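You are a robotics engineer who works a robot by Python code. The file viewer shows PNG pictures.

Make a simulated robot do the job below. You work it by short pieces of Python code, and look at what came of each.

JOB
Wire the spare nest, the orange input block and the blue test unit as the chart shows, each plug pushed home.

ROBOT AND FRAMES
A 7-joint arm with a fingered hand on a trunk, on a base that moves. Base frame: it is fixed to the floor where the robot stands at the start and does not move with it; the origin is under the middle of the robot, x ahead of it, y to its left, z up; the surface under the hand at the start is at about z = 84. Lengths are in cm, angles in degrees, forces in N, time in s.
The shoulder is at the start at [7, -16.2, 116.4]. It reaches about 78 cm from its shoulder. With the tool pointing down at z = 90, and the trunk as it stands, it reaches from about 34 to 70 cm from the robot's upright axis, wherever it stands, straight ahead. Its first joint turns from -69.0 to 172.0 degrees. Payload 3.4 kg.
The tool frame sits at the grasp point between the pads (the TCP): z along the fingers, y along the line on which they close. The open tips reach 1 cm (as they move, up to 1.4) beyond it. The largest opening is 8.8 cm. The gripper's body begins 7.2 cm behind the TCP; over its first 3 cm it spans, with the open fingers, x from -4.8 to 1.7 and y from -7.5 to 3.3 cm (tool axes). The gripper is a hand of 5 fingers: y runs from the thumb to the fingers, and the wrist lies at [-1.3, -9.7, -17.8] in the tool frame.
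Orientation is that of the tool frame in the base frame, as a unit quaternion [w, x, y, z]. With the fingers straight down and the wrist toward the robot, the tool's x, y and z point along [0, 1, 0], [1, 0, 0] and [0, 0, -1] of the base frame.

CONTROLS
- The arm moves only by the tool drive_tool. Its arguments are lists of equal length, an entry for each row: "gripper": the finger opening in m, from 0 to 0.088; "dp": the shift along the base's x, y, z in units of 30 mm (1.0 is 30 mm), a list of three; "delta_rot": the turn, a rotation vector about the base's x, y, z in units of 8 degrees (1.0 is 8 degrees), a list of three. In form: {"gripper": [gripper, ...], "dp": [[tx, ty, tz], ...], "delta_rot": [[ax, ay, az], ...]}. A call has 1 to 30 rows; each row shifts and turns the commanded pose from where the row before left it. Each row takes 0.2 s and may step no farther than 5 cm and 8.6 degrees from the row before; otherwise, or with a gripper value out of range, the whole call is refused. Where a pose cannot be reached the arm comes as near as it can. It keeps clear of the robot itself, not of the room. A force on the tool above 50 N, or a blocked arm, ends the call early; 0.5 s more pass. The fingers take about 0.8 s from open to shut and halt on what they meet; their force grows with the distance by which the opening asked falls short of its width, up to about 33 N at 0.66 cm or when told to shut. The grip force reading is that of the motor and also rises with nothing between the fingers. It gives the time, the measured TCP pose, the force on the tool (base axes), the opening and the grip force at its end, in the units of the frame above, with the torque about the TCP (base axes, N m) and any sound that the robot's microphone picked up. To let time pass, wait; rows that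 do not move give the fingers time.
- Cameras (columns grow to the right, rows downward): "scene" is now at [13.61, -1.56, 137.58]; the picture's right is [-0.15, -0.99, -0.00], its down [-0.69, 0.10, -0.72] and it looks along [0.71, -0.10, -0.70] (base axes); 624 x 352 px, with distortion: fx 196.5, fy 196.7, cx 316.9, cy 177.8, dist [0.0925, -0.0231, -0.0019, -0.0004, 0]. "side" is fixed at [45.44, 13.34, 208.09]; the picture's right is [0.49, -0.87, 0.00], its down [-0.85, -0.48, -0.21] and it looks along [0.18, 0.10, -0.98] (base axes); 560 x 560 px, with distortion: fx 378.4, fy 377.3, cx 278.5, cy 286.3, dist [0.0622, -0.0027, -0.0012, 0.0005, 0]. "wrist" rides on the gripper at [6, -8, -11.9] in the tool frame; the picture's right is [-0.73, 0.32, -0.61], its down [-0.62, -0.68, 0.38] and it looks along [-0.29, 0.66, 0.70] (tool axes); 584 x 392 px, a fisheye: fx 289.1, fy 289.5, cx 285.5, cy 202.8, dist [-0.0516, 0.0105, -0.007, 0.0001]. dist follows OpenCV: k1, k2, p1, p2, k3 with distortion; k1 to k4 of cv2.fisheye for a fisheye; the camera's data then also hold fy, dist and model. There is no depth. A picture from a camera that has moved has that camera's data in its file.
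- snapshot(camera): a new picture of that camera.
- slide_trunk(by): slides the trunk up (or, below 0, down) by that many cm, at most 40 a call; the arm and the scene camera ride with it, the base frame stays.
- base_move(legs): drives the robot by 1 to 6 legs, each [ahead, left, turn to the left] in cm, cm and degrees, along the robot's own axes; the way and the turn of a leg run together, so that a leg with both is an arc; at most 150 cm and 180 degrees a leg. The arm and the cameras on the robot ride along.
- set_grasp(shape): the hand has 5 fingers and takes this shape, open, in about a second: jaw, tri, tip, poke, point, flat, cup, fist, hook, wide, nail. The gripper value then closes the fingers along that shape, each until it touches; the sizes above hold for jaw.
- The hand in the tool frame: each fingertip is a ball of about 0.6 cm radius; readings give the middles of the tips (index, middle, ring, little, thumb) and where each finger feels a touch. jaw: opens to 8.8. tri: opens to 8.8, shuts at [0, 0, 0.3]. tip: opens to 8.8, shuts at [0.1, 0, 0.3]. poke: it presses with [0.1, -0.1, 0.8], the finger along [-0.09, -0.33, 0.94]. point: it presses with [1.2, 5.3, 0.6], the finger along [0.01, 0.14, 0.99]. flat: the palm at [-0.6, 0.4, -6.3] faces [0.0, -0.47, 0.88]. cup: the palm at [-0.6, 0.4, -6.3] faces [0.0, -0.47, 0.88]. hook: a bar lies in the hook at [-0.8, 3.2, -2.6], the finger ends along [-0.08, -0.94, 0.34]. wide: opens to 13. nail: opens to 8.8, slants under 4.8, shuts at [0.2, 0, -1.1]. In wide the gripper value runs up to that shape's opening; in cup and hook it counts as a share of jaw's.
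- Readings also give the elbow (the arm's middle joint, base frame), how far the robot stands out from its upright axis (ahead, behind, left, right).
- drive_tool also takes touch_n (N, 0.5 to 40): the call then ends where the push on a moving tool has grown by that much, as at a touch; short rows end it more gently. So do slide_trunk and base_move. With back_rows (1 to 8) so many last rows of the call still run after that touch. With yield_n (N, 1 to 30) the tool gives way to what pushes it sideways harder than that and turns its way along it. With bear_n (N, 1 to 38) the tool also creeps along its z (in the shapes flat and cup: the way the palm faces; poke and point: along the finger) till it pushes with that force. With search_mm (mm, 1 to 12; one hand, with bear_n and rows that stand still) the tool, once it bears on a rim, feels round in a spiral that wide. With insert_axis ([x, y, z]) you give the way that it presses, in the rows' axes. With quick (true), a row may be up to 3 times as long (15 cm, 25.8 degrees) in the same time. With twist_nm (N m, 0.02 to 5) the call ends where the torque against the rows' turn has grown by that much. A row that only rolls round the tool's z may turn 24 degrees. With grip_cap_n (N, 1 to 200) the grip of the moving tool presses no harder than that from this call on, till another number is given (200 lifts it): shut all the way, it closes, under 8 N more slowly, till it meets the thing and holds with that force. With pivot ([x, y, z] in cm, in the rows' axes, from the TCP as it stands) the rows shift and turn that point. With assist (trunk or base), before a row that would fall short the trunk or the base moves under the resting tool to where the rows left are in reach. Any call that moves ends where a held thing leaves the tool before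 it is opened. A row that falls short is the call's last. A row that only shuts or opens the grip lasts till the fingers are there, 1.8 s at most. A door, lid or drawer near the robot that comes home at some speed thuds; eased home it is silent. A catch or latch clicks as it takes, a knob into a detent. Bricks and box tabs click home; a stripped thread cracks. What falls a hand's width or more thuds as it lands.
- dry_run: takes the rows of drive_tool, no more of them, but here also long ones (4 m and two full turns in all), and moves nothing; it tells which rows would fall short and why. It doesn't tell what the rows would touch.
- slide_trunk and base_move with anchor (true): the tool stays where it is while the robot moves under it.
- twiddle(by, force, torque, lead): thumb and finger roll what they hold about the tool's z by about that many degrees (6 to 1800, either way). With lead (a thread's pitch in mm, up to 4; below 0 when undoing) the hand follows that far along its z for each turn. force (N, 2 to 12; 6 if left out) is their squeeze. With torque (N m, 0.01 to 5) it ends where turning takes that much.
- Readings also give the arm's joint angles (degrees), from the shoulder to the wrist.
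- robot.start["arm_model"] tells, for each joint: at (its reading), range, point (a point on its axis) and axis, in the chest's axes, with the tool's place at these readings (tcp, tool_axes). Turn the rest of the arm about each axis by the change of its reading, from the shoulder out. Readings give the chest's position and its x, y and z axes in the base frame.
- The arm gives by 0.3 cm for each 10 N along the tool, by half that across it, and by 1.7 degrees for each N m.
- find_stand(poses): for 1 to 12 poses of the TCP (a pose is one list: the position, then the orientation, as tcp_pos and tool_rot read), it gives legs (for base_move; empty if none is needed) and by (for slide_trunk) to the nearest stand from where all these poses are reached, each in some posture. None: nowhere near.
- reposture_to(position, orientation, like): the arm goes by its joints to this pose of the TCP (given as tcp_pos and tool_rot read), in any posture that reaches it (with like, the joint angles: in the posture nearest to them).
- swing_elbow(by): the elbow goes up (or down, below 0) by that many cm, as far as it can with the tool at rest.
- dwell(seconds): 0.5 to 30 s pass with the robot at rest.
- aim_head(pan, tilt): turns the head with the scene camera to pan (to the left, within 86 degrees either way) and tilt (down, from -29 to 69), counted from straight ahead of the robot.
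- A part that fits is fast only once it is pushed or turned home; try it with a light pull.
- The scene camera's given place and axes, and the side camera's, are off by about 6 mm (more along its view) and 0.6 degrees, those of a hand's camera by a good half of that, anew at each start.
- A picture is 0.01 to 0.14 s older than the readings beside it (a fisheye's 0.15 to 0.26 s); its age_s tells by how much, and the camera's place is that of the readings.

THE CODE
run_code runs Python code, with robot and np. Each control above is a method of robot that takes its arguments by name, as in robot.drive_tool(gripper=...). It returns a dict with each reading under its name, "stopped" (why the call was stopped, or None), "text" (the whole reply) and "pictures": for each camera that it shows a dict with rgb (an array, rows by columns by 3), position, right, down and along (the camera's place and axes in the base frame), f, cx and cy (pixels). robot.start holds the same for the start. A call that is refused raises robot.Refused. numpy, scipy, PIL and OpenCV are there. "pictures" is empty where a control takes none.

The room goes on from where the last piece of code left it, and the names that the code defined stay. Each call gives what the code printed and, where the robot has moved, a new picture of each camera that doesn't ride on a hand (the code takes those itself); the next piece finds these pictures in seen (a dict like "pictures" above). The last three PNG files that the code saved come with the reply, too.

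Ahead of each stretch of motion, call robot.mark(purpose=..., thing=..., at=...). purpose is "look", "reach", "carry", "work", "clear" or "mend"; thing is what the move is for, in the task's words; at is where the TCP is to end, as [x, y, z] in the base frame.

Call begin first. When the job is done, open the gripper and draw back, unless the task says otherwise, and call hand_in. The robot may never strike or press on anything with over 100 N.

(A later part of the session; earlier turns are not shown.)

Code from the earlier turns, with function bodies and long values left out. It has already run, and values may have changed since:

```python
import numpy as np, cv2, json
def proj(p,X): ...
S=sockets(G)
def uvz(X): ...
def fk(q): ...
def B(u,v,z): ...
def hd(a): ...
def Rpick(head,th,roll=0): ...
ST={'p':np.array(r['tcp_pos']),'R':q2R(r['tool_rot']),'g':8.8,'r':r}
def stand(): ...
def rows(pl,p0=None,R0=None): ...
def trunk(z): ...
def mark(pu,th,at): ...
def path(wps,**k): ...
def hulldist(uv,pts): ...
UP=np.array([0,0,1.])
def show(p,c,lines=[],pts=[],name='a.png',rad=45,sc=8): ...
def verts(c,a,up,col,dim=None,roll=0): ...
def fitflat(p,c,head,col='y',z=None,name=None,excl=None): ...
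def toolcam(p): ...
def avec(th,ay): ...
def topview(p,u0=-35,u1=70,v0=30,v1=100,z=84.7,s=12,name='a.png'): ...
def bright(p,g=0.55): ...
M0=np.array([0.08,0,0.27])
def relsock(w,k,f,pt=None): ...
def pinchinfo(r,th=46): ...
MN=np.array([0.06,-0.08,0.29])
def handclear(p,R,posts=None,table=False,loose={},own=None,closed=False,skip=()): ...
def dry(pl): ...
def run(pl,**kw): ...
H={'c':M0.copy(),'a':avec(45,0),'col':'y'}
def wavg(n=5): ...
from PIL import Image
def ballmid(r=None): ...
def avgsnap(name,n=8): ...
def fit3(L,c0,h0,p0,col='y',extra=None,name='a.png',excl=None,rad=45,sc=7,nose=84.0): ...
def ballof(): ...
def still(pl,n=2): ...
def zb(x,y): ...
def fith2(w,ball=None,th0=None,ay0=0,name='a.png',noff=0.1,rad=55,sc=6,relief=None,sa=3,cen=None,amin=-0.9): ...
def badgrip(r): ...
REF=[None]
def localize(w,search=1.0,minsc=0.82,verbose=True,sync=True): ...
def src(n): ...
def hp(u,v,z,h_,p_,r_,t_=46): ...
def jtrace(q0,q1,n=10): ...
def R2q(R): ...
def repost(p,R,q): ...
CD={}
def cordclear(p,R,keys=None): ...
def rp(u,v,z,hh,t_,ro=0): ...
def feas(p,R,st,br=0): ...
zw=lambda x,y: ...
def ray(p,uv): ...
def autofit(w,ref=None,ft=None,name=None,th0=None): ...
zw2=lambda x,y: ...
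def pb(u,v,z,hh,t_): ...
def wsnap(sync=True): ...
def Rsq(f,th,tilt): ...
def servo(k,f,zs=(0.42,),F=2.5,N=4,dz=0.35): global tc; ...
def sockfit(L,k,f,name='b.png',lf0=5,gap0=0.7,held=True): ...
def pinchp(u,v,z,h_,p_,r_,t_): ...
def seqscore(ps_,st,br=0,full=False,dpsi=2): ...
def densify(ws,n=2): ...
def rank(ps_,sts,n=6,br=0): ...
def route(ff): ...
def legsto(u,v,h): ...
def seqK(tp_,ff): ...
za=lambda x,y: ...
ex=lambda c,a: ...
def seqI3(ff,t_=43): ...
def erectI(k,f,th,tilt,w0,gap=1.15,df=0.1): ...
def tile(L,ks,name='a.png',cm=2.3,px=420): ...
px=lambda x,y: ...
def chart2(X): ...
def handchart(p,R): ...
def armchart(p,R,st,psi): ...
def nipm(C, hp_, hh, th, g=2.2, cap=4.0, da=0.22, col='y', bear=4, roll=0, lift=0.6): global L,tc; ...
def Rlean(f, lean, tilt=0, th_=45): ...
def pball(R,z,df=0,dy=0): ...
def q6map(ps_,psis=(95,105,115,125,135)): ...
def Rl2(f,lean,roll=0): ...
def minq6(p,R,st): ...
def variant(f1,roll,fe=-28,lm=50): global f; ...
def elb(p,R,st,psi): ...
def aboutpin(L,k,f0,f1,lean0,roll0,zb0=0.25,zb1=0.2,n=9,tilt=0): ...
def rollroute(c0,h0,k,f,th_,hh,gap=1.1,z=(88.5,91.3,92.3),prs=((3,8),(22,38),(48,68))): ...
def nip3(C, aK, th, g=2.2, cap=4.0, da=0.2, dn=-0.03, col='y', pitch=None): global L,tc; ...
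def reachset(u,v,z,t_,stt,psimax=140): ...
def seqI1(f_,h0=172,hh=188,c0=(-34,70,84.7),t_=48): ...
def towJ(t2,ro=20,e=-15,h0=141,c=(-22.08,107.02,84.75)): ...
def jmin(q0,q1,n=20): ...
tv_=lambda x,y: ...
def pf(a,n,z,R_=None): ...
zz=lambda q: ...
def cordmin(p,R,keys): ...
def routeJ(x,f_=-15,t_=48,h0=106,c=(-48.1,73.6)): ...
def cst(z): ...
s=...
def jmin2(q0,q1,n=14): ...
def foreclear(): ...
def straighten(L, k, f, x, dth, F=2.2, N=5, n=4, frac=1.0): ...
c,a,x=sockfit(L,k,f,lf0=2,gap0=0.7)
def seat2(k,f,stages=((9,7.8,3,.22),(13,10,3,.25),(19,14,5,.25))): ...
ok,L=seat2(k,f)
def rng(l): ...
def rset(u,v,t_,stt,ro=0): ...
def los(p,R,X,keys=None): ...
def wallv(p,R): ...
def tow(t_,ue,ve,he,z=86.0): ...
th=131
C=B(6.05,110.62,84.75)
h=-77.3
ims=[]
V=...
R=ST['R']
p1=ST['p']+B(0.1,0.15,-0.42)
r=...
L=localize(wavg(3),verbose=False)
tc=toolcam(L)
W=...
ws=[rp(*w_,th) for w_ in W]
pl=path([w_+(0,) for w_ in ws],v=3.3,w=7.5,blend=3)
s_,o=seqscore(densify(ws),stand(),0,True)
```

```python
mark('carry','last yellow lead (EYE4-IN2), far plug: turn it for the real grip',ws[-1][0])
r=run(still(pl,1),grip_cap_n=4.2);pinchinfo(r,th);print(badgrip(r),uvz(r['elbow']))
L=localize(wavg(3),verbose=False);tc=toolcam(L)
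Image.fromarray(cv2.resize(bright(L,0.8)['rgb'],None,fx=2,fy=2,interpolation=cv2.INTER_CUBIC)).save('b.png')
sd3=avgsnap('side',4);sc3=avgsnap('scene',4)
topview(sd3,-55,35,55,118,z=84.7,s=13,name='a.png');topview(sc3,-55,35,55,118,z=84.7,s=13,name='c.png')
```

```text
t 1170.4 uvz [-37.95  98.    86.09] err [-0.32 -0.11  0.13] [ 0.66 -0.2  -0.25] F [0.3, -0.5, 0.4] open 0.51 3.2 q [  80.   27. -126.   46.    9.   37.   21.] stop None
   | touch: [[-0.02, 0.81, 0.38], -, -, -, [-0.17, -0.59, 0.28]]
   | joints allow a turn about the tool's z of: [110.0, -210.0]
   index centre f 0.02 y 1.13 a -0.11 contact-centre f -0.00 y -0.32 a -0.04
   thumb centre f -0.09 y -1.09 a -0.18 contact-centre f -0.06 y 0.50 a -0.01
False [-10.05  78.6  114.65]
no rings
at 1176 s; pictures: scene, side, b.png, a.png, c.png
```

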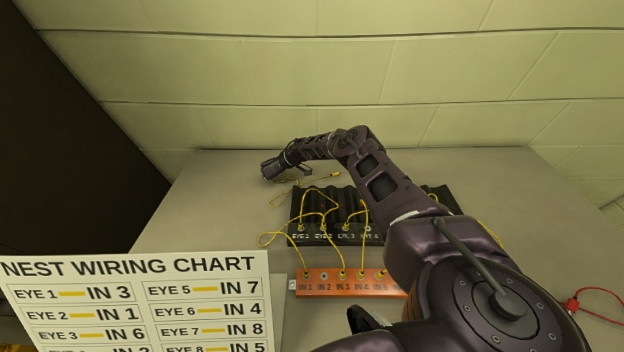

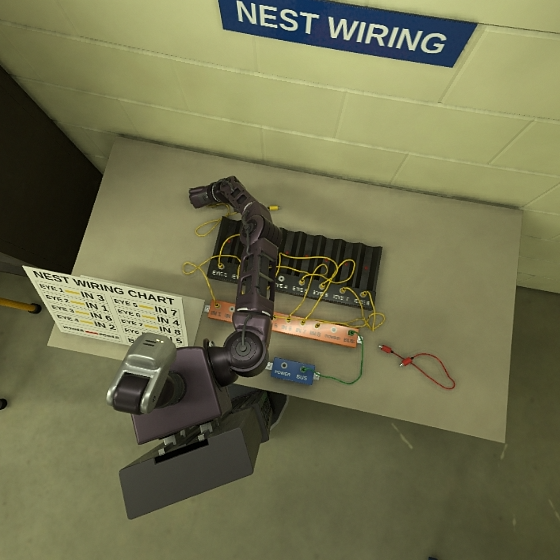

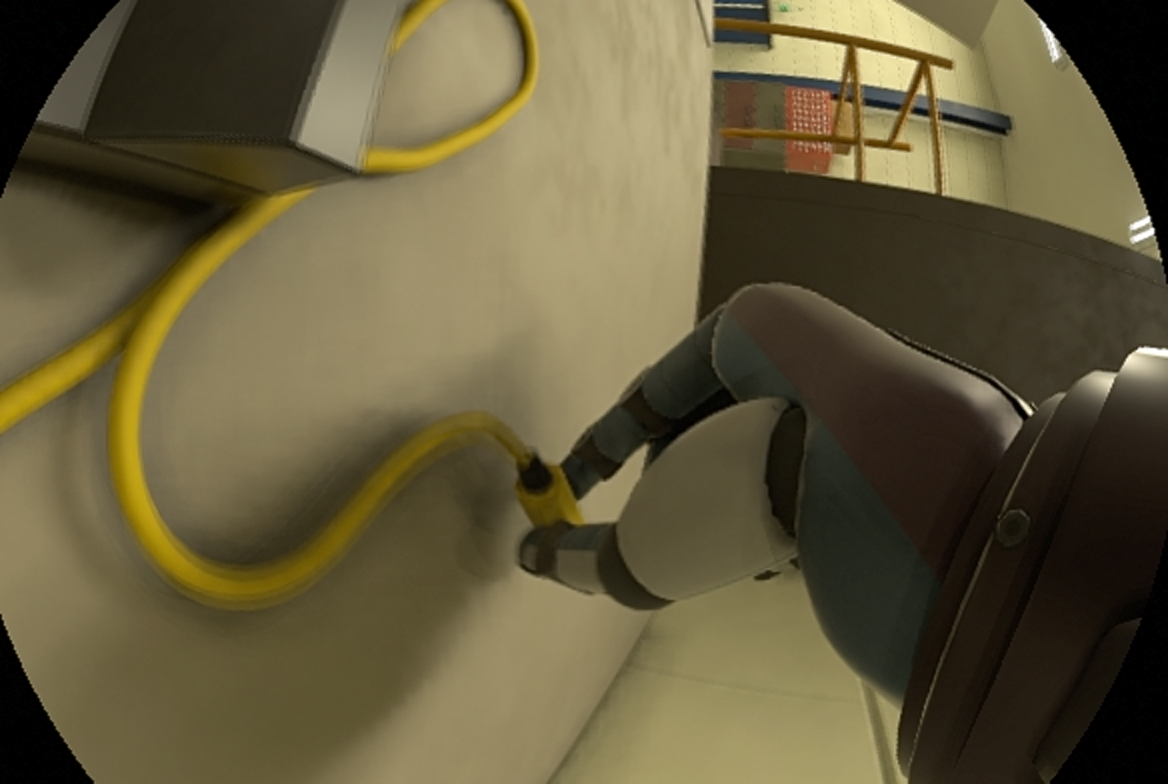

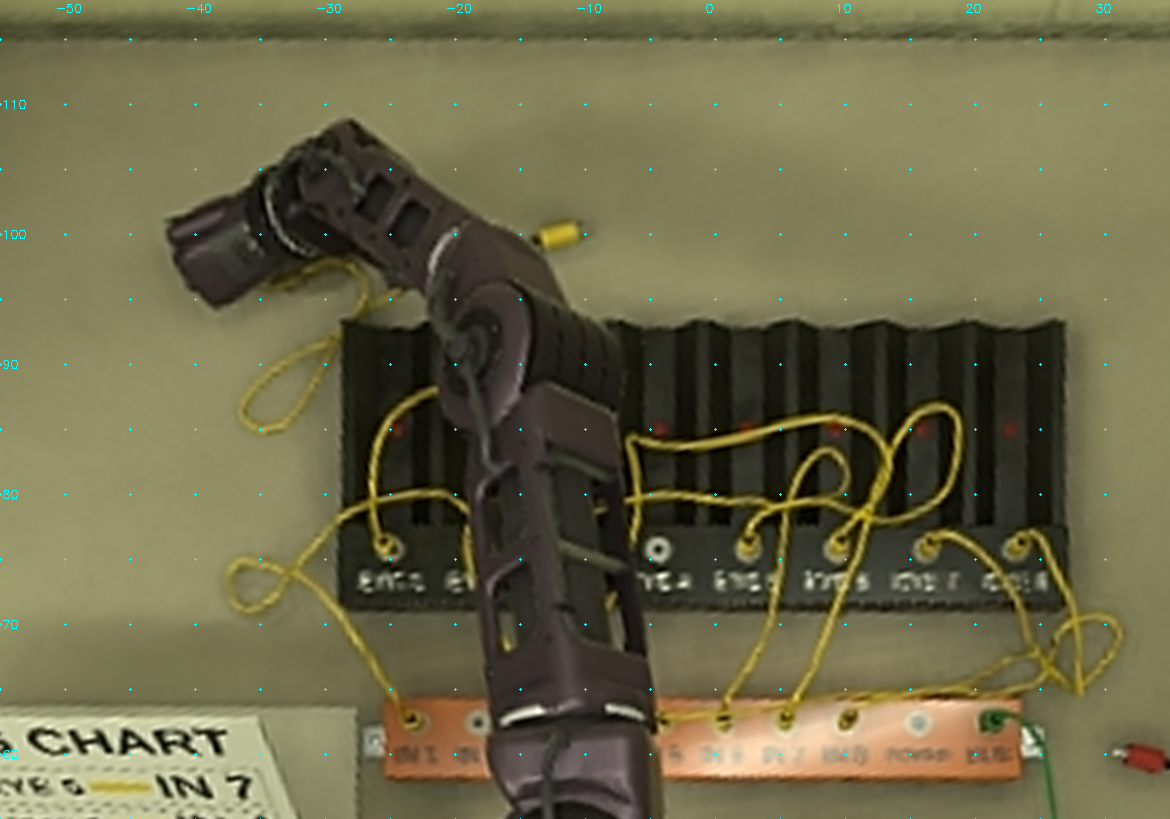

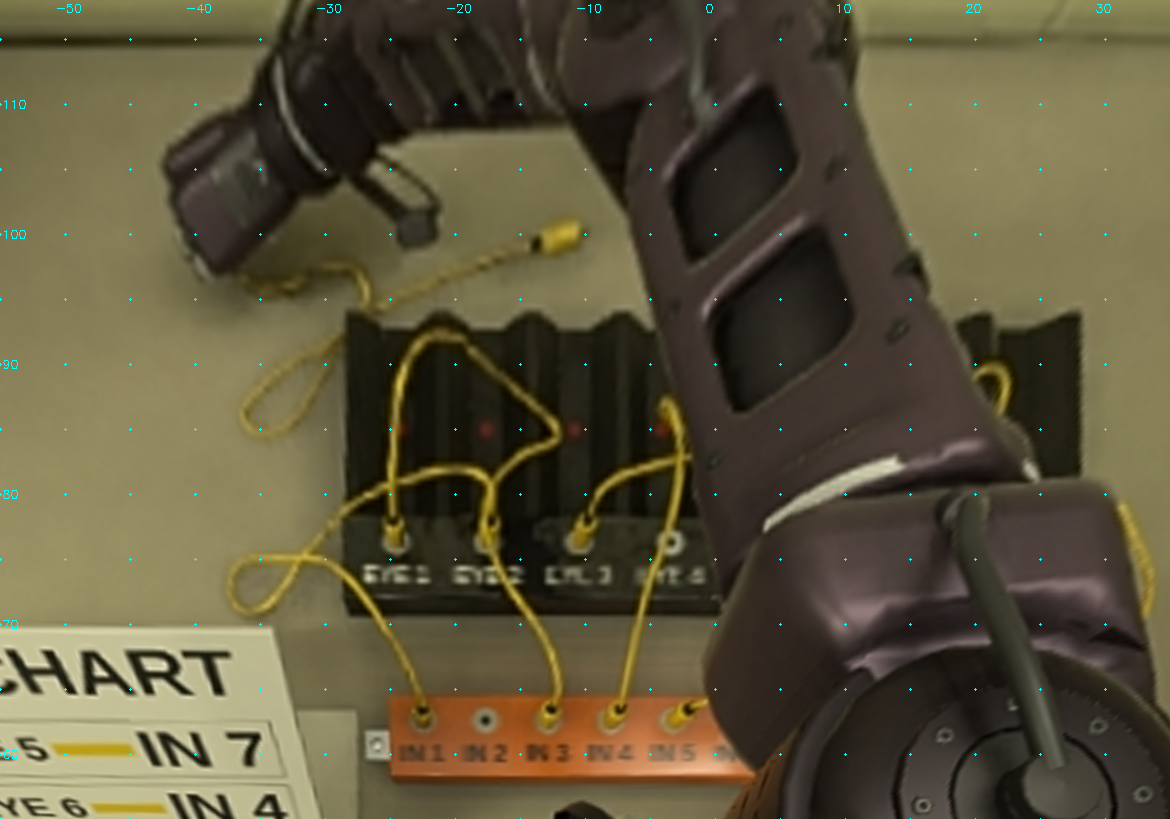

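```python
R=ST['R'];p1=ST['p']-[0,0,1.2]
mark('carry','last yellow lead (EYE4-IN2), far plug: set it down for the real grip',p1)
r=run([(ST['p']-[0,0,0.6],R,0),(p1,R,0),(p1,R,0)],touch_n=2,grip_cap_n=4.2);pinchinfo(r,th)
p1=ST['p'].copy();mark('clear','last yellow lead (EYE4-IN2), far plug',p1+[0,0,3])
r=run([(p1+[0,0,0.05],R,3.0)]*2+still(path([(p1+[0,0,3.2],R,3.0)],g0=3.0,v=2),1))
L=localize(wavg(3),verbose=False);tc=toolcam(L)
Image.fromarray(cv2.resize(bright(L,0.8)['rgb'],None,fx=2,fy=2,interpolation=cv2.INTER_CUBIC)).save('b.png')
sc3=avgsnap('scene',3);topview(sc3,-55,15,70,118,z=84.7,s=15,name='c.png')
```

```text
t 1178.3 uvz [-37.82  98.19  85.06] err [-0.1  -0.18  0.3 ] [-0.06 -0.19 -0.23] F [0.3, -0.1, 0.9] open 0.58 2.8 q [  78.   26. -126.   42.    8.   39.   21.] stop stopped in row 3: the force on the tool changed by as much as was asked; the commanded pose now lies on the row's line, as far along as the tool got
   | touch: [[-0.03, 0.84, 0.37], -, -, -, [-0.03, -0.64, 0.33]]
   | joints allow a turn about the tool's z of: [110.0, -210.0]
   | stopped in row 3: the force on the tool changed by as much as was asked; the commanded pose now lies on the row's line, as far along as the tool got
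   index centre f 0.11 y 1.27 a -0.10 contact-centre f -0.11 y -0.43 a -0.05
   thumb centre f -0.09 y -1.09 a -0.18 contact-centre f 0.07 y 0.45 a 0.06
t 1179.9 uvz [-37.84  98.08  88.31] err [-0.11 -0.01  0.05] [ 0.17 -0.4   0.18] F [-0.4, -0.8, -0.4] open 2.96 0.1 q [  83.   29. -128.   50.    7.   36.   24.] stop None
   | joints allow a turn about the tool's z of: [120.0, -210.0]
no rings
at 1180 s; pictures: scene, side, b.png, c.png
```

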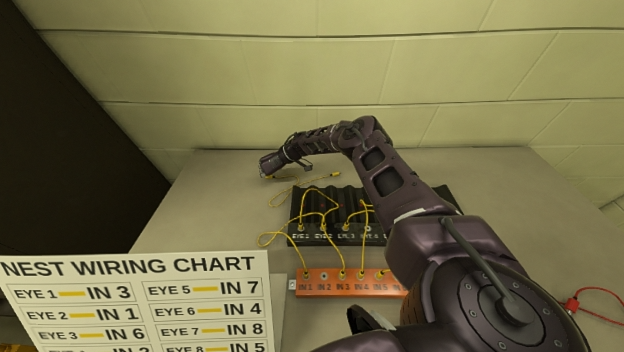

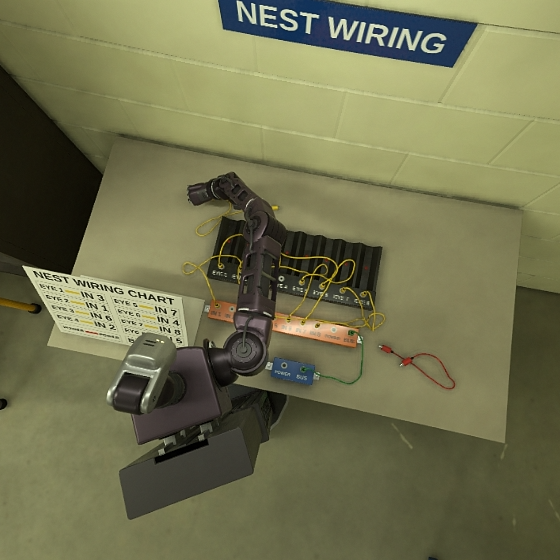

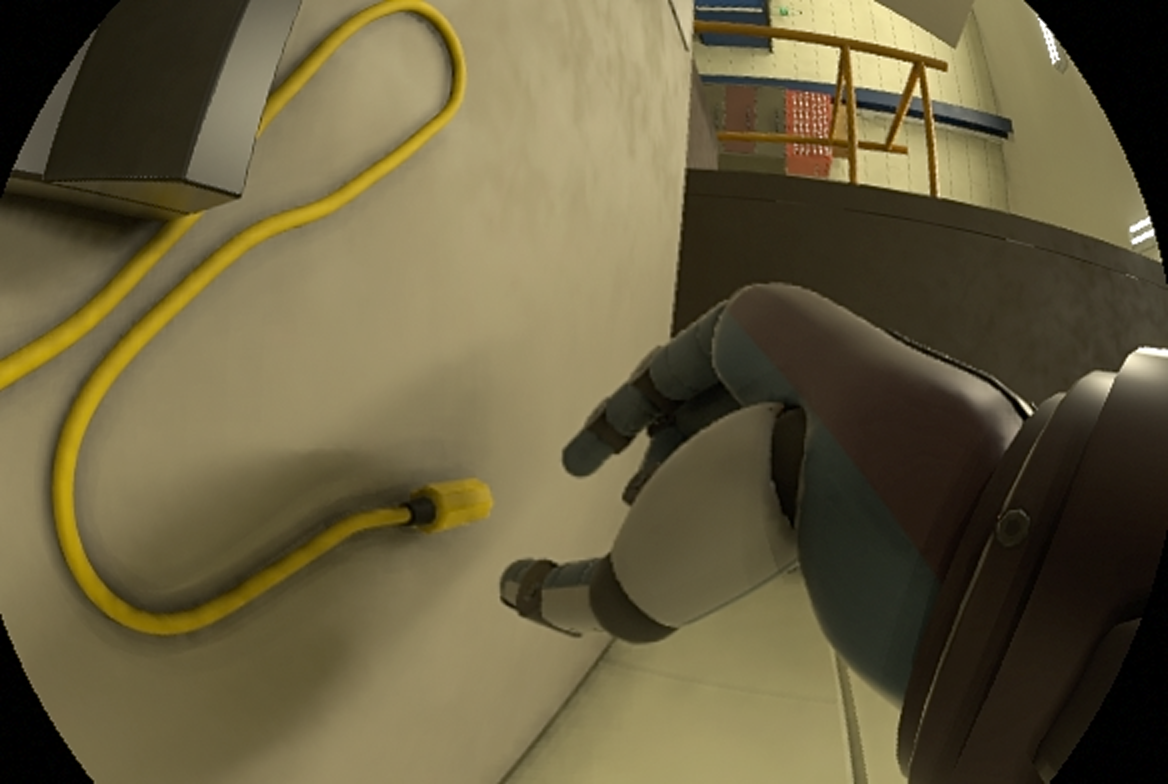

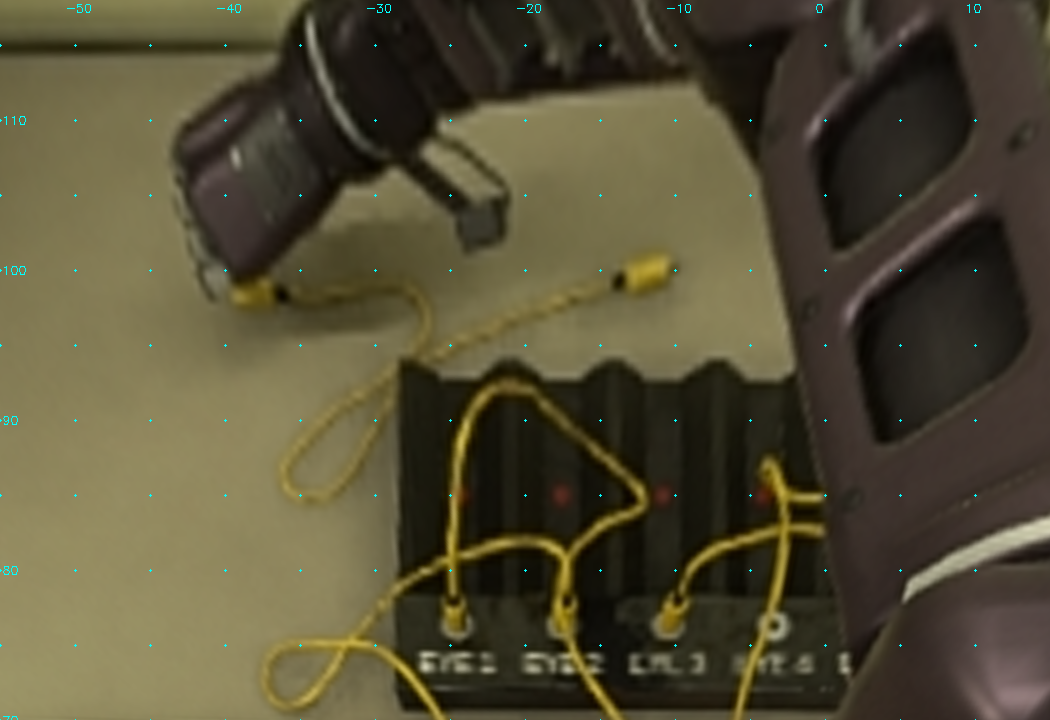

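```python
C,h,e=fitflat(L,B(-38,98.3,84.5),82,name='a.png');print(uvz(C),h,e)
c_=uvz(C);st0=stand();k='E4';f=-5;th=48
def routeE4(c_,h):
    W=[(c_[0],c_[1],84.7,h,0,0),(c_[0]+0.5,c_[1],86.5,h+2,2,0),(-33,99,91,h+15,18,3),(-23,99,96,h+38,42,6),(-11,95,99,150,66,10),(-3.5,85,99,162,84,12)]
    ws=[hp(*w_,48) for w_ in W];Rh=Rsq(f,48,0)
    ws+=[(B(-1.6,75.5,97.5)-Rh@M0,Rh),(B(-1.6,74,92.5)-Rh@M0,Rh),(B(-3.3,74.9,90.5)-Rh@M0,Rh),(S[k]+[0,0,1.35]-Rh@M0,Rh)]
    return ws
ws=routeE4(c_,h)
for br in (0,1):
    s_,o=seqscore(densify(ws),st0,br,True);print(br,s_);print(o[::2] if o else None)
for w_ in ws: print(uvz(w_[0]).round(),cordclear(*w_),handclear(*w_,closed=True),handchart(*w_))
```

```text
[-38.62  98.97  84.5 ] 86.72433186936607 0.6220434910724058
0 -0.4334906843372721
[(105, [70, 34, -107, 68, 12, -25, 145]), (105, [73, 36, -108, 71, 20, -25, 137]), (85, [67, 46, -83, 80, 47, -39, 76]), (75, [63, 58, -67, 91, 59, -51, 27]), (65, [14, 73, -12, 110, 66, -51, -21]), (55, [-45, 53, 47, 132, 68, -48, -55]), (50, [-56, 28, 53, 146, 70, -48, -75]), (50, [-56, 22, 44, 142, 68, -43, -86]), (50, [-54, 25, 37, 140, 60, -39, -81]), (50, [-53, 26, 31, 137, 55, -36, -80])]
1 -99.0
[(-30, [35, -12, 29, 68, -173, 50, -164]), (-30, [36, -12, 29, 71, -175, 55, -165]), (-30, [40, -9, 30, 80, -179, 75, 177]), (-30, [43, -2, 33, 91, -178, 94, 141]), (-30, [35, 7, 42, 110, -159, 111, 102]), (-30, [19, 7, 61, 132, -133, 120, 83]), (-30, [8, -2, 80, 146, -116, 123, 76]), (-30, [4, -11, 83, 142, -118, 116, 62]), (-30, [2, -15, 77, 140, -123, 109, 59]), (-30, [-1, -18, 74, 137, -125, 104, 55])]
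[-38.  99.  85.] [] (3.0, 'flange/3') (25.8, 'wrist')
[-38.  99.  87.] [] (5.0, 'flange/3') (26.9, 'wrist')
[-33.  99.  91.] [] (7.6, 'ttip/3') (27.7, 'wrist')
[-23.  99.  96.] [] (10.3, 'ttip/3') (26.9, 'cam')
[-11.  95.  99.] [] (12.1, 'ttip/3') (29.0, 'cam')
[-4. 85. 99.] [] (12.0, 'itip/3') (29.5, 'palm')
[-2. 75. 98.] [] (6.6, 'ttip/21') (26.0, 'palm')
[-2. 74. 93.] [('D', 'ipip', 0.4)] (2.7, 'ttip/21') (26.5, 'palm')
[-3. 75. 91.] [('D', 'rpip', -0.3)] (2.2, 'cam/22') (25.8, 'palm')
[-4. 75. 89.] [('D', 'lpip', -0.6), ('C', 'cam', 0.1)] (0.7, 'itip/2') (25.7, 'palm')
at 1180 s; pictures: a.png
```

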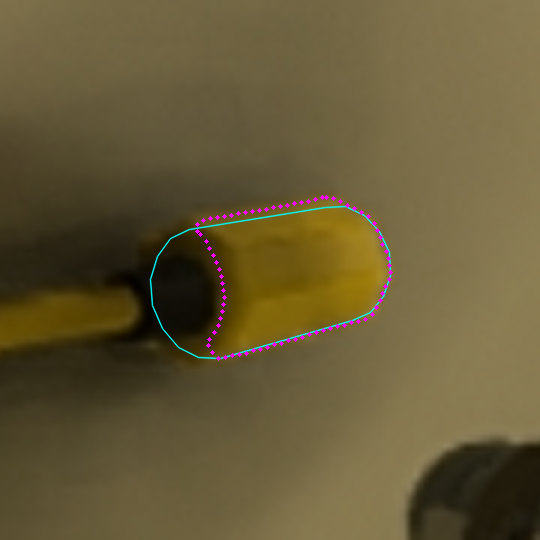

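```python
c_=np.array([-38.3,98.8,84.63]);h=86;ws=routeE4(c_,h);wd=densify(ws)
for dv,du,dh in ((0,0,0),(-4,0,0),(-7,0,0),(-4,-3,0),(-4,0,10)):
    print((du,dv,dh),[(z,round(seqscore(wd,(st0[0]+du,st0[1]+dv,st0[2]+dh,z),0))) for z in (121,124,127,130,133)])
st1=st0[:3]+(128,);s_,o=seqscore(wd,st1,0,True);print(s_,o[::2])
for w_,x in zip(ws,o[::2]): print(armchart(*w_,st1,x[0]),end=' ')
```

```text
(0, 0, 0) [(121, -1), (124, 3), (127, 7), (130, 11), (133, -1)]
(0, -4, 0) [(121, 5), (124, 8), (127, 5), (130, -99), (133, -99)]
(0, -7, 0) [(121, 10), (124, -20), (127, -99), (130, -99), (133, -99)]
(-3, -4, 0) [(121, 7), (124, 11), (127, 14), (130, -20), (133, -99)]
(0, -4, 10) [(121, 4), (124, 9), (127, 12), (130, 9), (133, -99)]
8.252232052967145 [(90, [54, 28, -89, 52, 5, -18, 136]), (80, [51, 30, -77, 58, 19, -22, 111]), (70, [50, 39, -63, 71, 39, -38, 65]), (60, [42, 49, -43, 85, 48, -53, 18]), (60, [6, 63, -9, 105, 59, -49, -27]), (50, [-38, 45, 35, 126, 64, -46, -66]), (40, [-48, 18, 44, 138, 68, -49, -92]), (40, [-49, 14, 38, 131, 70, -43, -104]), (40, [-47, 17, 31, 128, 65, -38, -100]), (40, [-46, 18, 26, 125, 63, -34, -100])]
(15.5, 19.1, [-9.0, 75.0, 111.0]) (16.3, 20.0, [-7.0, 74.0, 111.0]) (18.9, 23.1, [-2.0, 75.0, 112.0]) (21.3, 27.2, [4.0, 73.0, 113.0]) (23.0, 31.3, [15.0, 66.0, 114.0]) (23.0, 30.9, [18.0, 50.0, 110.0]) (23.0, 29.9, [13.0, 37.0, 107.0]) (23.0, 29.9, [11.0, 35.0, 107.0]) (23.0, 28.5, [12.0, 36.0, 106.0]) (23.0, 27.7, [12.0, 37.0, 106.0])
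at 1180 s; pictures: none, as the robot has not moved
```

```python
mark('reach','last yellow lead (EYE4-IN2), first plug',ST['p']+[0,0,7.6])
r=trunk(128.8);st1=stand();print(st1)
Rk=Rpick(h,48);phv=B(*c_)-Rk@MN-Rk[:,2]*2.0+[0,0,1.8]
F_=feas(phv,Rk,st1,0);print(F_)
cp=np.array(ST['r']['chest position']);cR=np.array(ST['r']['chest axes']).T
def fkb(q): 
    cp=np.array(ST['r']['chest position']);cR=np.array(ST['r']['chest axes']).T;p,R,pts,_=fk(np.array(q,float));return cp+cR@p,cR@R
q0=np.array(ST['r']['joint angles']);q1=np.array([x[1] for x in F_ if x[0]==90][0]);jtrace(q0,q1,6);print(jmin2(q0,q1))
```

```text
t 1181.4 uvz [-37.78  98.04  95.54] err [0. 0. 0.] [0. 0. 0.] F [0.1, 0.5, 0.4] open 2.96 0.0 q [  84.   29. -128.   50.    7.   36.   24.] stop None
(np.float64(-17.391040811388145), np.float64(34.42902118121617), np.float64(29.950000000000003), 128.65)
[(-29, [33, -10, 30, 62, 12, -43, 11]), (-25, [32, -7, 26, 62, 13, -43, 15]), (-20, [31, -5, 21, 62, 14, -42, 19]), (-14, [30, -3, 17, 62, 15, -41, 23]), (-10, [29, -1, 12, 62, 16, -41, 27]), (-5, [29, 2, 8, 62, 17, -40, 32]), (0, [29, 4, 4, 62, 18, -39, 36]), (5, [28, 6, -1, 62, 19, -38, 40]), (10, [29, 9, -5, 62, 20, -37, 44]), (14, [29, 11, -10, 62, 21, -36, 49]), (20, [29, 13, -14, 62, 21, -35, 53]), (25, [30, 16, -19, 62, 21, -34, 58]), (29, [31, 18, -23, 62, 22, -33, 62]), (35, [32, 20, -28, 62, 22, -32, 67]), (40, [33, 22, -33, 62, 22, -31, 72]), (45, [35, 24, -38, 62, 22, -30, 77]), (50, [37, 26, -43, 62, 21, -29, 82]), (55, [38, 27, -48, 62, 21, -28, 88]), (59, [41, 29, -54, 62, 20, -27, 93]), (65, [43, 30, -59, 62, 19, -26, 99]), (70, [45, 31, -65, 62, 17, -25, 105]), (75, [48, 32, -71, 62, 16, -25, 112]), (80, [51, 33, -77, 62, 14, -24, 118]), (85, [53, 33, -83, 62, 12, -23, 125]), (90, [56, 33, -88,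 62, 10, -23, 132]), (95, [59, 33, -94, 62, 7, -22, 139]), (100, [62, 33, -100, 62, 5, -22, 146]), (105, [65, 33, -106, 62, 2, -22, 154]), (110, [67, 32, -112, 62, -1, -22, 161]), (115, [70, 31, -118, 62, -4, -22, 169]), (130, [76, 27, -134, 62, -11, -23, -169]), (135, [78, 25, -139, 62, -13, -24, -163]), (140, [80, 23, -144, 62, -15, -24, -156])]
0.0 tcp [-38.  98.  96.] wrist [-24.  96. 110.] elbow [-10.  79. 124.] chart 25 hand (10.6, 'itip/5')
0.2 tcp [-39.  98.  94.] wrist [-24.  95. 108.] elbow [ -9.  79. 122.] chart 25 hand (8.3, 'ttip/5')
0.3 tcp [-39.  97.  92.] wrist [-25.  93. 106.] elbow [ -9.  78. 120.] chart 22 hand (6.4, 'ttip/5')
0.5 tcp [-40.  97.  91.] wrist [-25.  92. 104.] elbow [ -8.  78. 118.] chart 21 hand (5.0, 'ttip/5')
0.7 tcp [-40.  97.  90.] wrist [-25.  90. 102.] elbow [ -8.  77. 116.] chart 21 hand (4.1, 'ttip/5')
0.8 tcp [-39.  98.  89.] wrist [-25.  89. 101.] elbow [ -7.  76. 115.] chart 22 hand (3.6, 'ttip/5')
1.0 tcp [-37.  99.  88.] wrist [-25.  88. 100.] elbow [ -6.  76. 113.] chart 22 hand (3.2, 'itip/5')
(18.5, 3.2, 3.1)
at 1181 s; pictures: scene, side
```

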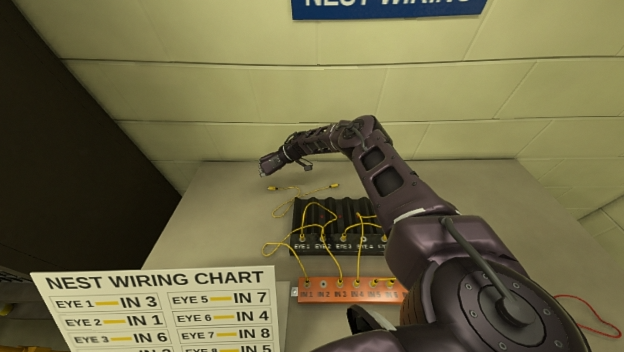

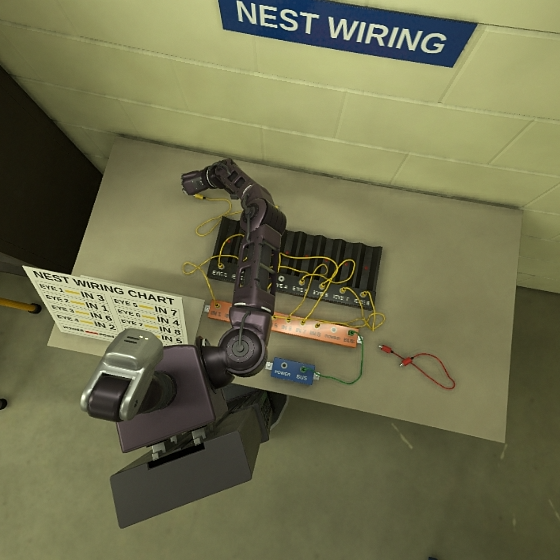

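```python
mark('reach','last yellow lead (EYE4-IN2), first plug',phv)
r=repost(phv,Rk,[x[1] for x in F_ if x[0]==80][0]);print(uvz(r['elbow']))
L=localize(wavg(4));tc=toolcam(L)
Image.fromarray(cv2.resize(bright(L,0.8)['rgb'],None,fx=2,fy=2,interpolation=cv2.INTER_CUBIC)).save('b.png')
C,h,e=fitflat(L,B(*c_),h,name='c.png');print(uvz(C),h,e)
C3,a3,x3=fit3(L,C,h,0)
```

```text
t 1183.6 uvz [-36.73  98.74  88.18] err [0. 0. 0.] [0. 0. 0.] F [0.0, 0.3, -0.1] open 2.96 0.0 q [ 48.  32. -72.  63.  14. -25. 114.] stop None
[ -5.3   73.91 110.83]
no rings
[-38.01  98.51  84.63] 85.64817366842496 0.39551898463121277
centre [-37.98  98.44  84.7 ] head 86.2 pitch 1.9 W 1.31 cost 31.4
at 1184 s; pictures: scene, side, b.png, c.png, a.png
```

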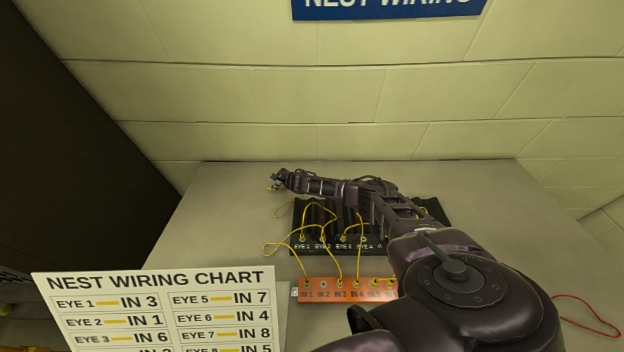

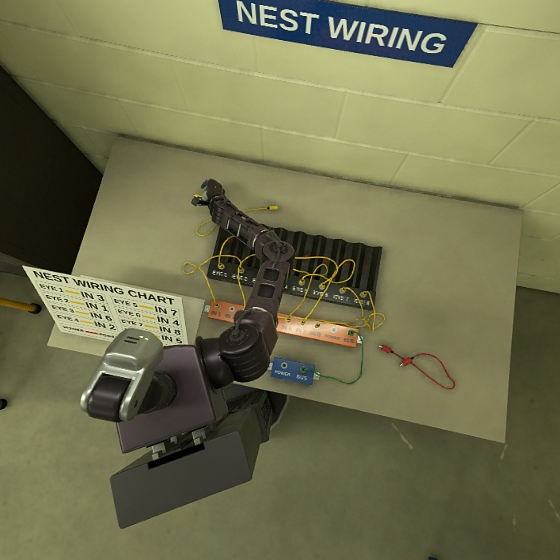

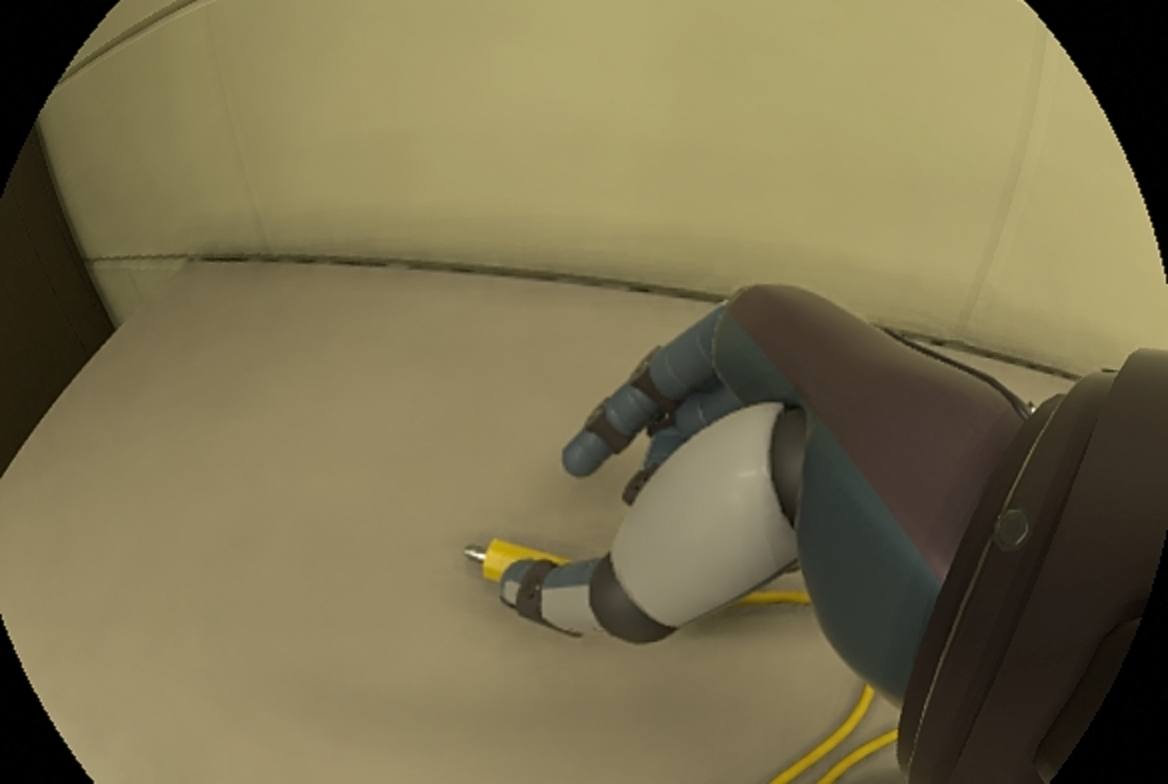

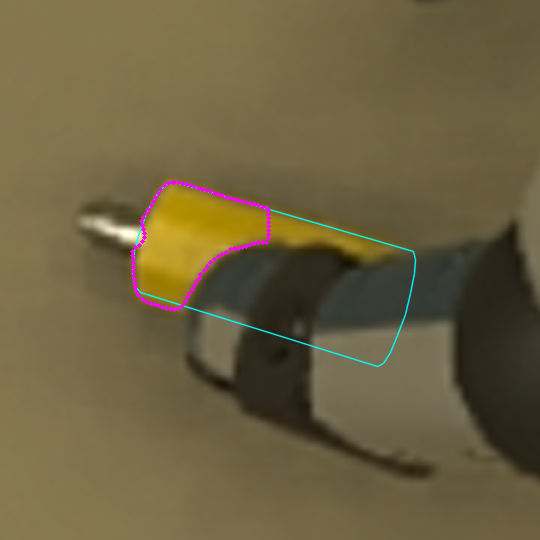

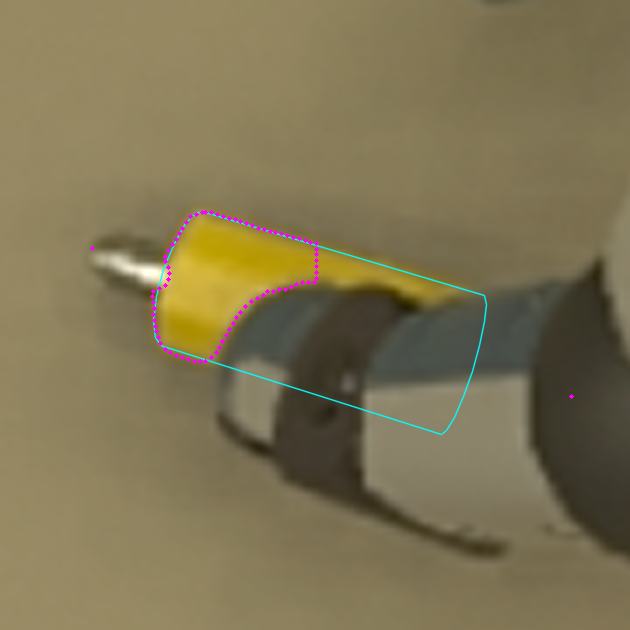

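```python
C=B(-37.98,98.45,84.68);h=86.0;th=48
mark('reach','last yellow lead (EYE4-IN2), first plug',C)
r=nipm(C,h,h,th,g=2.2,cap=4.2,da=0.22,bear=2.5,lift=0.6);print(badgrip(r))
```

```text
no rings
t 1184.6 uvz [-37.15  98.31  85.97] err [-0.15 -0.07 -0.11] [-0.39  0.07  0.38] F [-0.7, 0.6, -0.5] open 2.19 0.0 q [ 47.  29. -71.  57.  13. -22. 113.] stop None
   | joints allow a turn about the tool's z of: [70.0, -50.0]
no rings
refit [0.01 0.   0.  ] 86.35265765585416 0.14046009864183429
t 1185.7 uvz [-37.5   98.51  85.  ] err [ 0.01 -0.    0.04] [-0.33 -0.16  0.55] F [-0.6, 0.0, 1.9] open 2.32 0.0 q [ 46.  27. -71.  53.  12. -19. 113.] stop None
   | touch: [[-0.41, 1.81, 0.88], -, -, -, [-0.49, -1.91, 0.89]]
   | joints allow a turn about the tool's z of: [70.0, -40.0]
no rings
rel [0.03 0.08 0.08]
t 1187.1 uvz [-37.46  98.48  84.99] err [-0.   -0.06  0.04] [ 0.18  0.23 -0.11] F [0.6, -0.9, 4.2] open 0.98 3.6 q [ 46.  27. -69.  53.  11. -20. 113.] stop None
   | mean force: [0.73, -0.58, 2.97]
   | touch: [[-0.16, 0.7, 0.43], -, -, -, [-0.15, -1.05, 0.46]]
   | joints allow a turn about the tool's z of: [70.0, -40.0]
   index centre f 0.02 y 0.97 a 0.05 contact-centre f 0.26 y -0.27 a -0.12
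   thumb centre f -0.04 y -1.24 a -0.01 contact-centre f 0.34 y 0.19 a -0.03
t 1187.9 uvz [-37.61  98.49  85.24] err [-0.04  0.15 -0.35] [-0.17  0.13  0.06] F [0.0, -0.4, 0.0] open 0.6 3.0 q [ 46.  27. -70.  54.  11. -21. 113.] stop None
   | mean force: [-0.03, 0.29, 0.02]
   | touch: [[0.05, 0.56, 0.46], -, -, -, [-0.08, -0.86, 0.34]]
   | joints allow a turn about the tool's z of: [70.0, -40.0]
   index centre f 0.13 y 0.89 a 0.10 contact-centre f 0.04 y -0.33 a 0.01
   thumb centre f 0.08 y -1.34 a -0.02 contact-centre f 0.08 y 0.48 a -0.05
no rings
False
at 1188 s; pictures: scene, side, b.png
```

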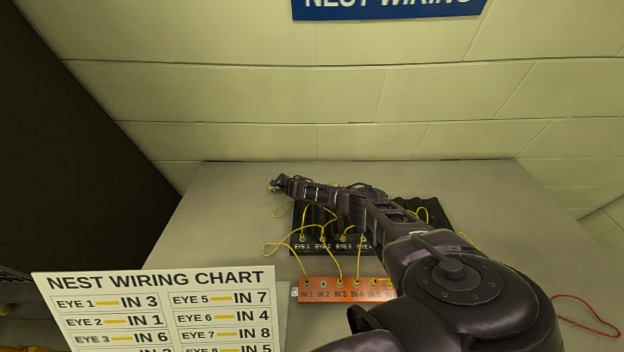

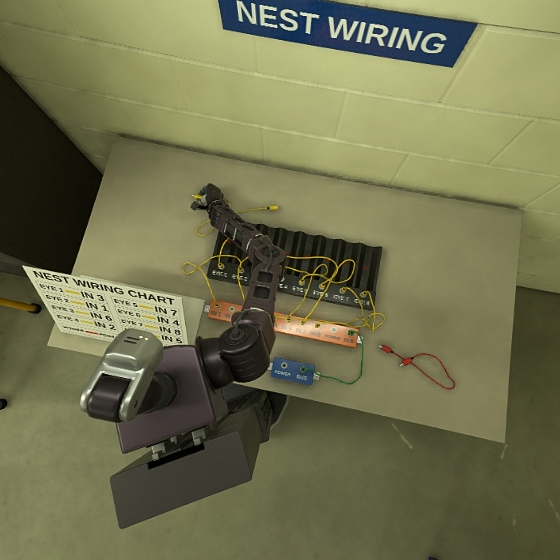

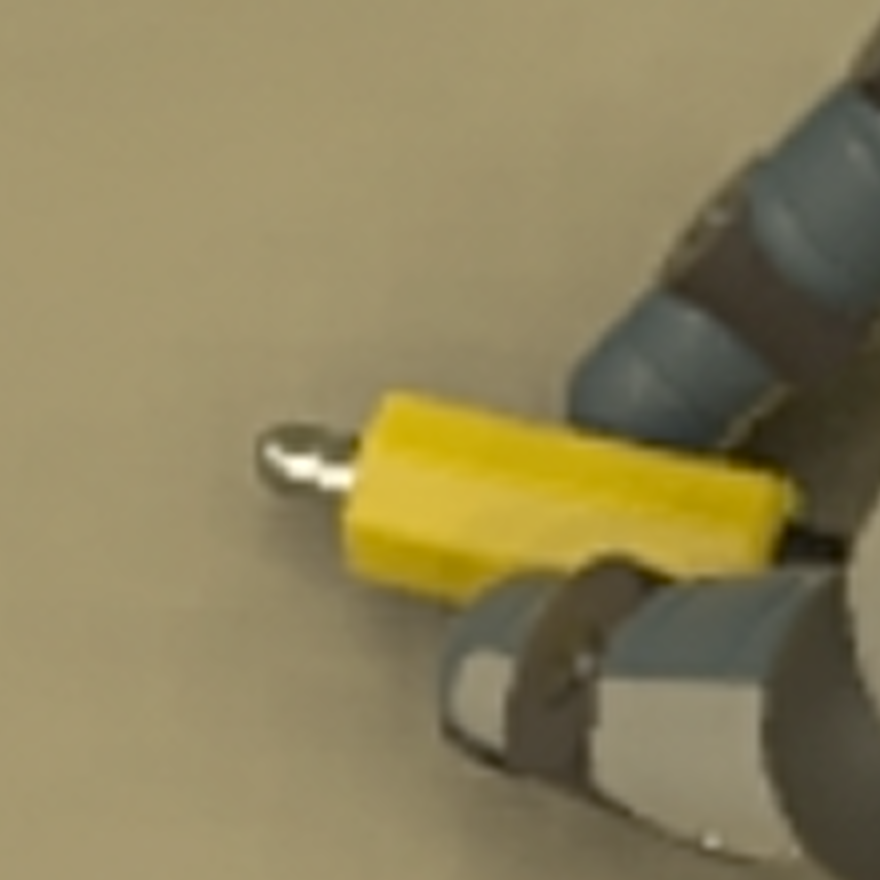

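```python
H.update(c=ballmid()+avec(48,0)*0.22,a=avec(48,0),col='y')
x=fith2(L,ball=zb(293,461),noff=0.05);Href=dict(H);Href['bm']=ballmid()
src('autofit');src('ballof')
c_=uvz(C);ws=routeE4(c_,h)[1:-1]
tilt=0
pl,ph,Rh=erectI(k,f,x[3],tilt,ws,gap=1.2)
print(len(pl),uvz(ph));print(robot.dry_run(**rows(pl[:30]))['text'] if len(pl)<=30 else dry(pl))
```

```text
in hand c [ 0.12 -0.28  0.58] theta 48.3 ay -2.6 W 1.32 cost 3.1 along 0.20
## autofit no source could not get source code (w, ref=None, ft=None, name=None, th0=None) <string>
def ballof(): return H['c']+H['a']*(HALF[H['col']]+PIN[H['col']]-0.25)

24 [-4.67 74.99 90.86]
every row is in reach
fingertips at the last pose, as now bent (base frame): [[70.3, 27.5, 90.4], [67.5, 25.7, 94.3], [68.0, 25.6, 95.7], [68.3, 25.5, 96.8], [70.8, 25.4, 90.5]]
at 1188 s; pictures: scene, side, a.png
```

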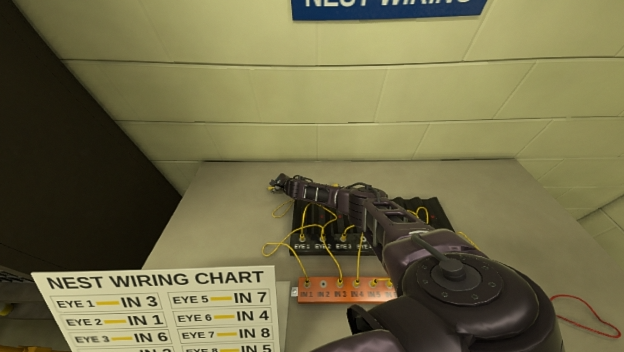

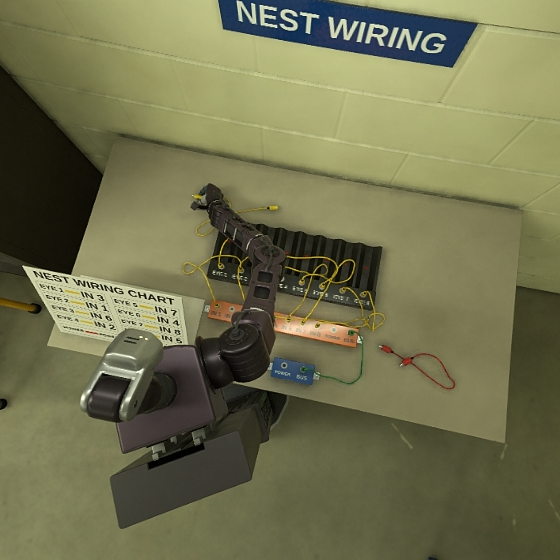

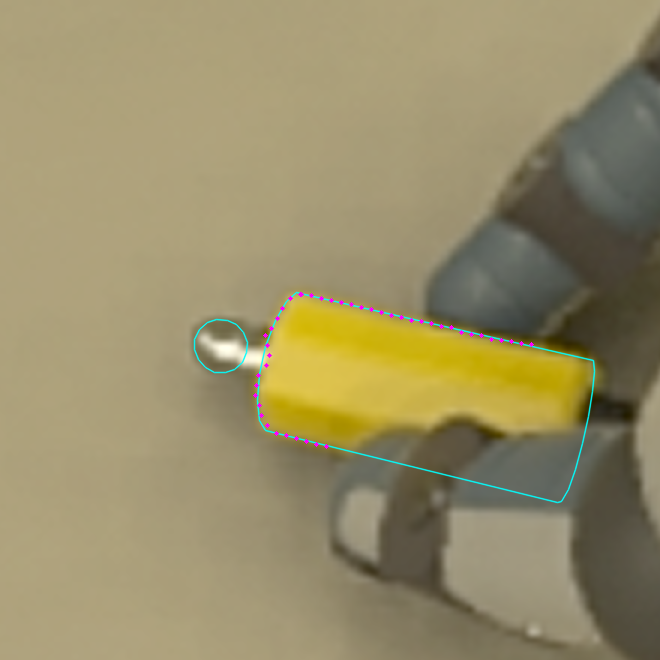

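```python
pl,ph,Rh=erectI(k,f,x[3],3,ws,gap=1.2)
mark('carry','last yellow lead, first plug to EYE4',ph)
r=run(pl,grip_cap_n=4.4);pinchinfo(r,th)
REF[0]=None;SV=[]
L=localize(wsnap(False),minsc=0.75);tc=toolcam(L);ok,c,a,s=autofit(L);print(ok,s.cost,s.x,badgrip(r))
if ok:
    H['c'],H['a']=c,a;print('ball',relsock(L,k,f,ballof()))
Image.fromarray(cv2.resize(bright(L,0.7)['rgb'],None,fx=2,fy=2,interpolation=cv2.INTER_CUBIC)).save('b.png')
V=proj(tc,verts(H['c'],H['a'],np.cross(H['a'],[0,1.,0]),'y'))
show(bright(L,0.6),S[k]+[0,0,2],[hulldist(V,np.zeros((1,2)))[1]],[proj(L,S[k]),proj(tc,ballof())],'a.png',rad=55,sc=8)
```

```text
t 1194.0 uvz [-4.6  75.25 90.91] err [0.25 0.14 0.04] [0.06 0.07 0.42] F [-0.7, -0.1, 0.0] open 0.75 3.0 q [  68.   86. -148.  127.  -68.  -53.   73.] stop None
   | touch: [[-0.06, 0.45, 0.43], -, -, -, [-0.04, -0.93, 0.39]]
   | joints allow a turn about the tool's z of: [30.0, -30.0]
   index centre f 0.13 y 0.89 a 0.10 contact-centre f 0.09 y -0.44 a -0.10
   thumb centre f 0.08 y -1.34 a -0.02 contact-centre f 0.09 y 0.41 a 0.01
no rings
Traceback (most recent call last):
  File "code674", line 5, in <module>
    L=localize(wsnap(False),minsc=0.75);tc=toolcam(L);ok,c,a,s=autofit(L);print(ok,s.cost,s.x,badgrip(r))
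                                                               ~~~~~~~^^^
ValueError: too many values to unpack (expected 2)
at 1194 s; pictures: scene, side
```

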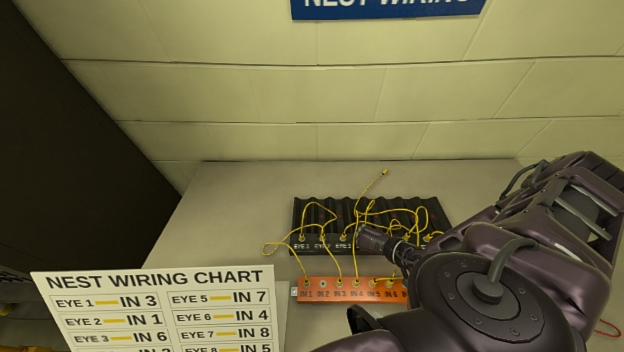

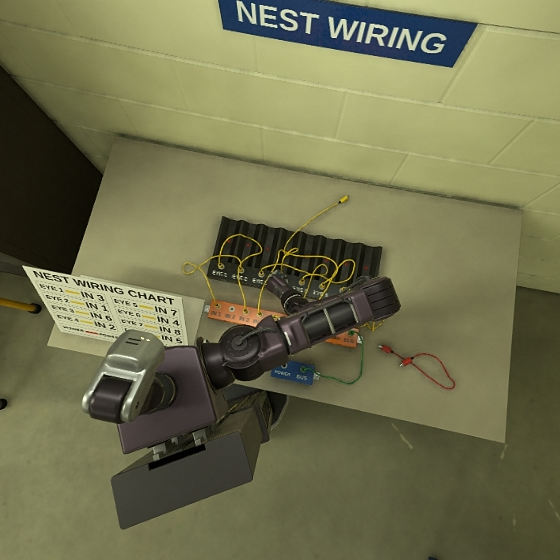

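```python
Hd=Href;Href=(Hd['c'].copy(),Hd['a'].copy())
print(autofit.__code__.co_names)
L=localize(wavg(3),minsc=0.7);tc=toolcam(L)
Image.fromarray(cv2.resize(bright(L,0.7)['rgb'],None,fx=2,fy=2,interpolation=cv2.INTER_CUBIC)).save('b.png')
try:
    ok,c,a,s=autofit(L);print(ok,s.cost,s.x)
    if ok: H['c'],H['a']=c,a
except Exception as e: print(e)
print('ball',relsock(L,k,f,ballof()))
V=proj(tc,verts(H['c'],H['a'],np.cross(H['a'],[0,1.,0]),'y'))
show(bright(L,0.6),S[k]+[0,0,2],[hulldist(V,np.zeros((1,2)))[1]],[proj(L,S[k]),proj(tc,ballof())],'a.png',rad=55,sc=8)
```

```text
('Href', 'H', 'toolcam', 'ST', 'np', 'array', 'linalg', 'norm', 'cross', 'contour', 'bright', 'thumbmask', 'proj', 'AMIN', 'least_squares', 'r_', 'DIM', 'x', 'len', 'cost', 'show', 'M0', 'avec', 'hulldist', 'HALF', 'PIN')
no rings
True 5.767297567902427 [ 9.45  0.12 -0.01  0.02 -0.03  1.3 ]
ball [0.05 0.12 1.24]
at 1194 s; pictures: b.png, a.png
```

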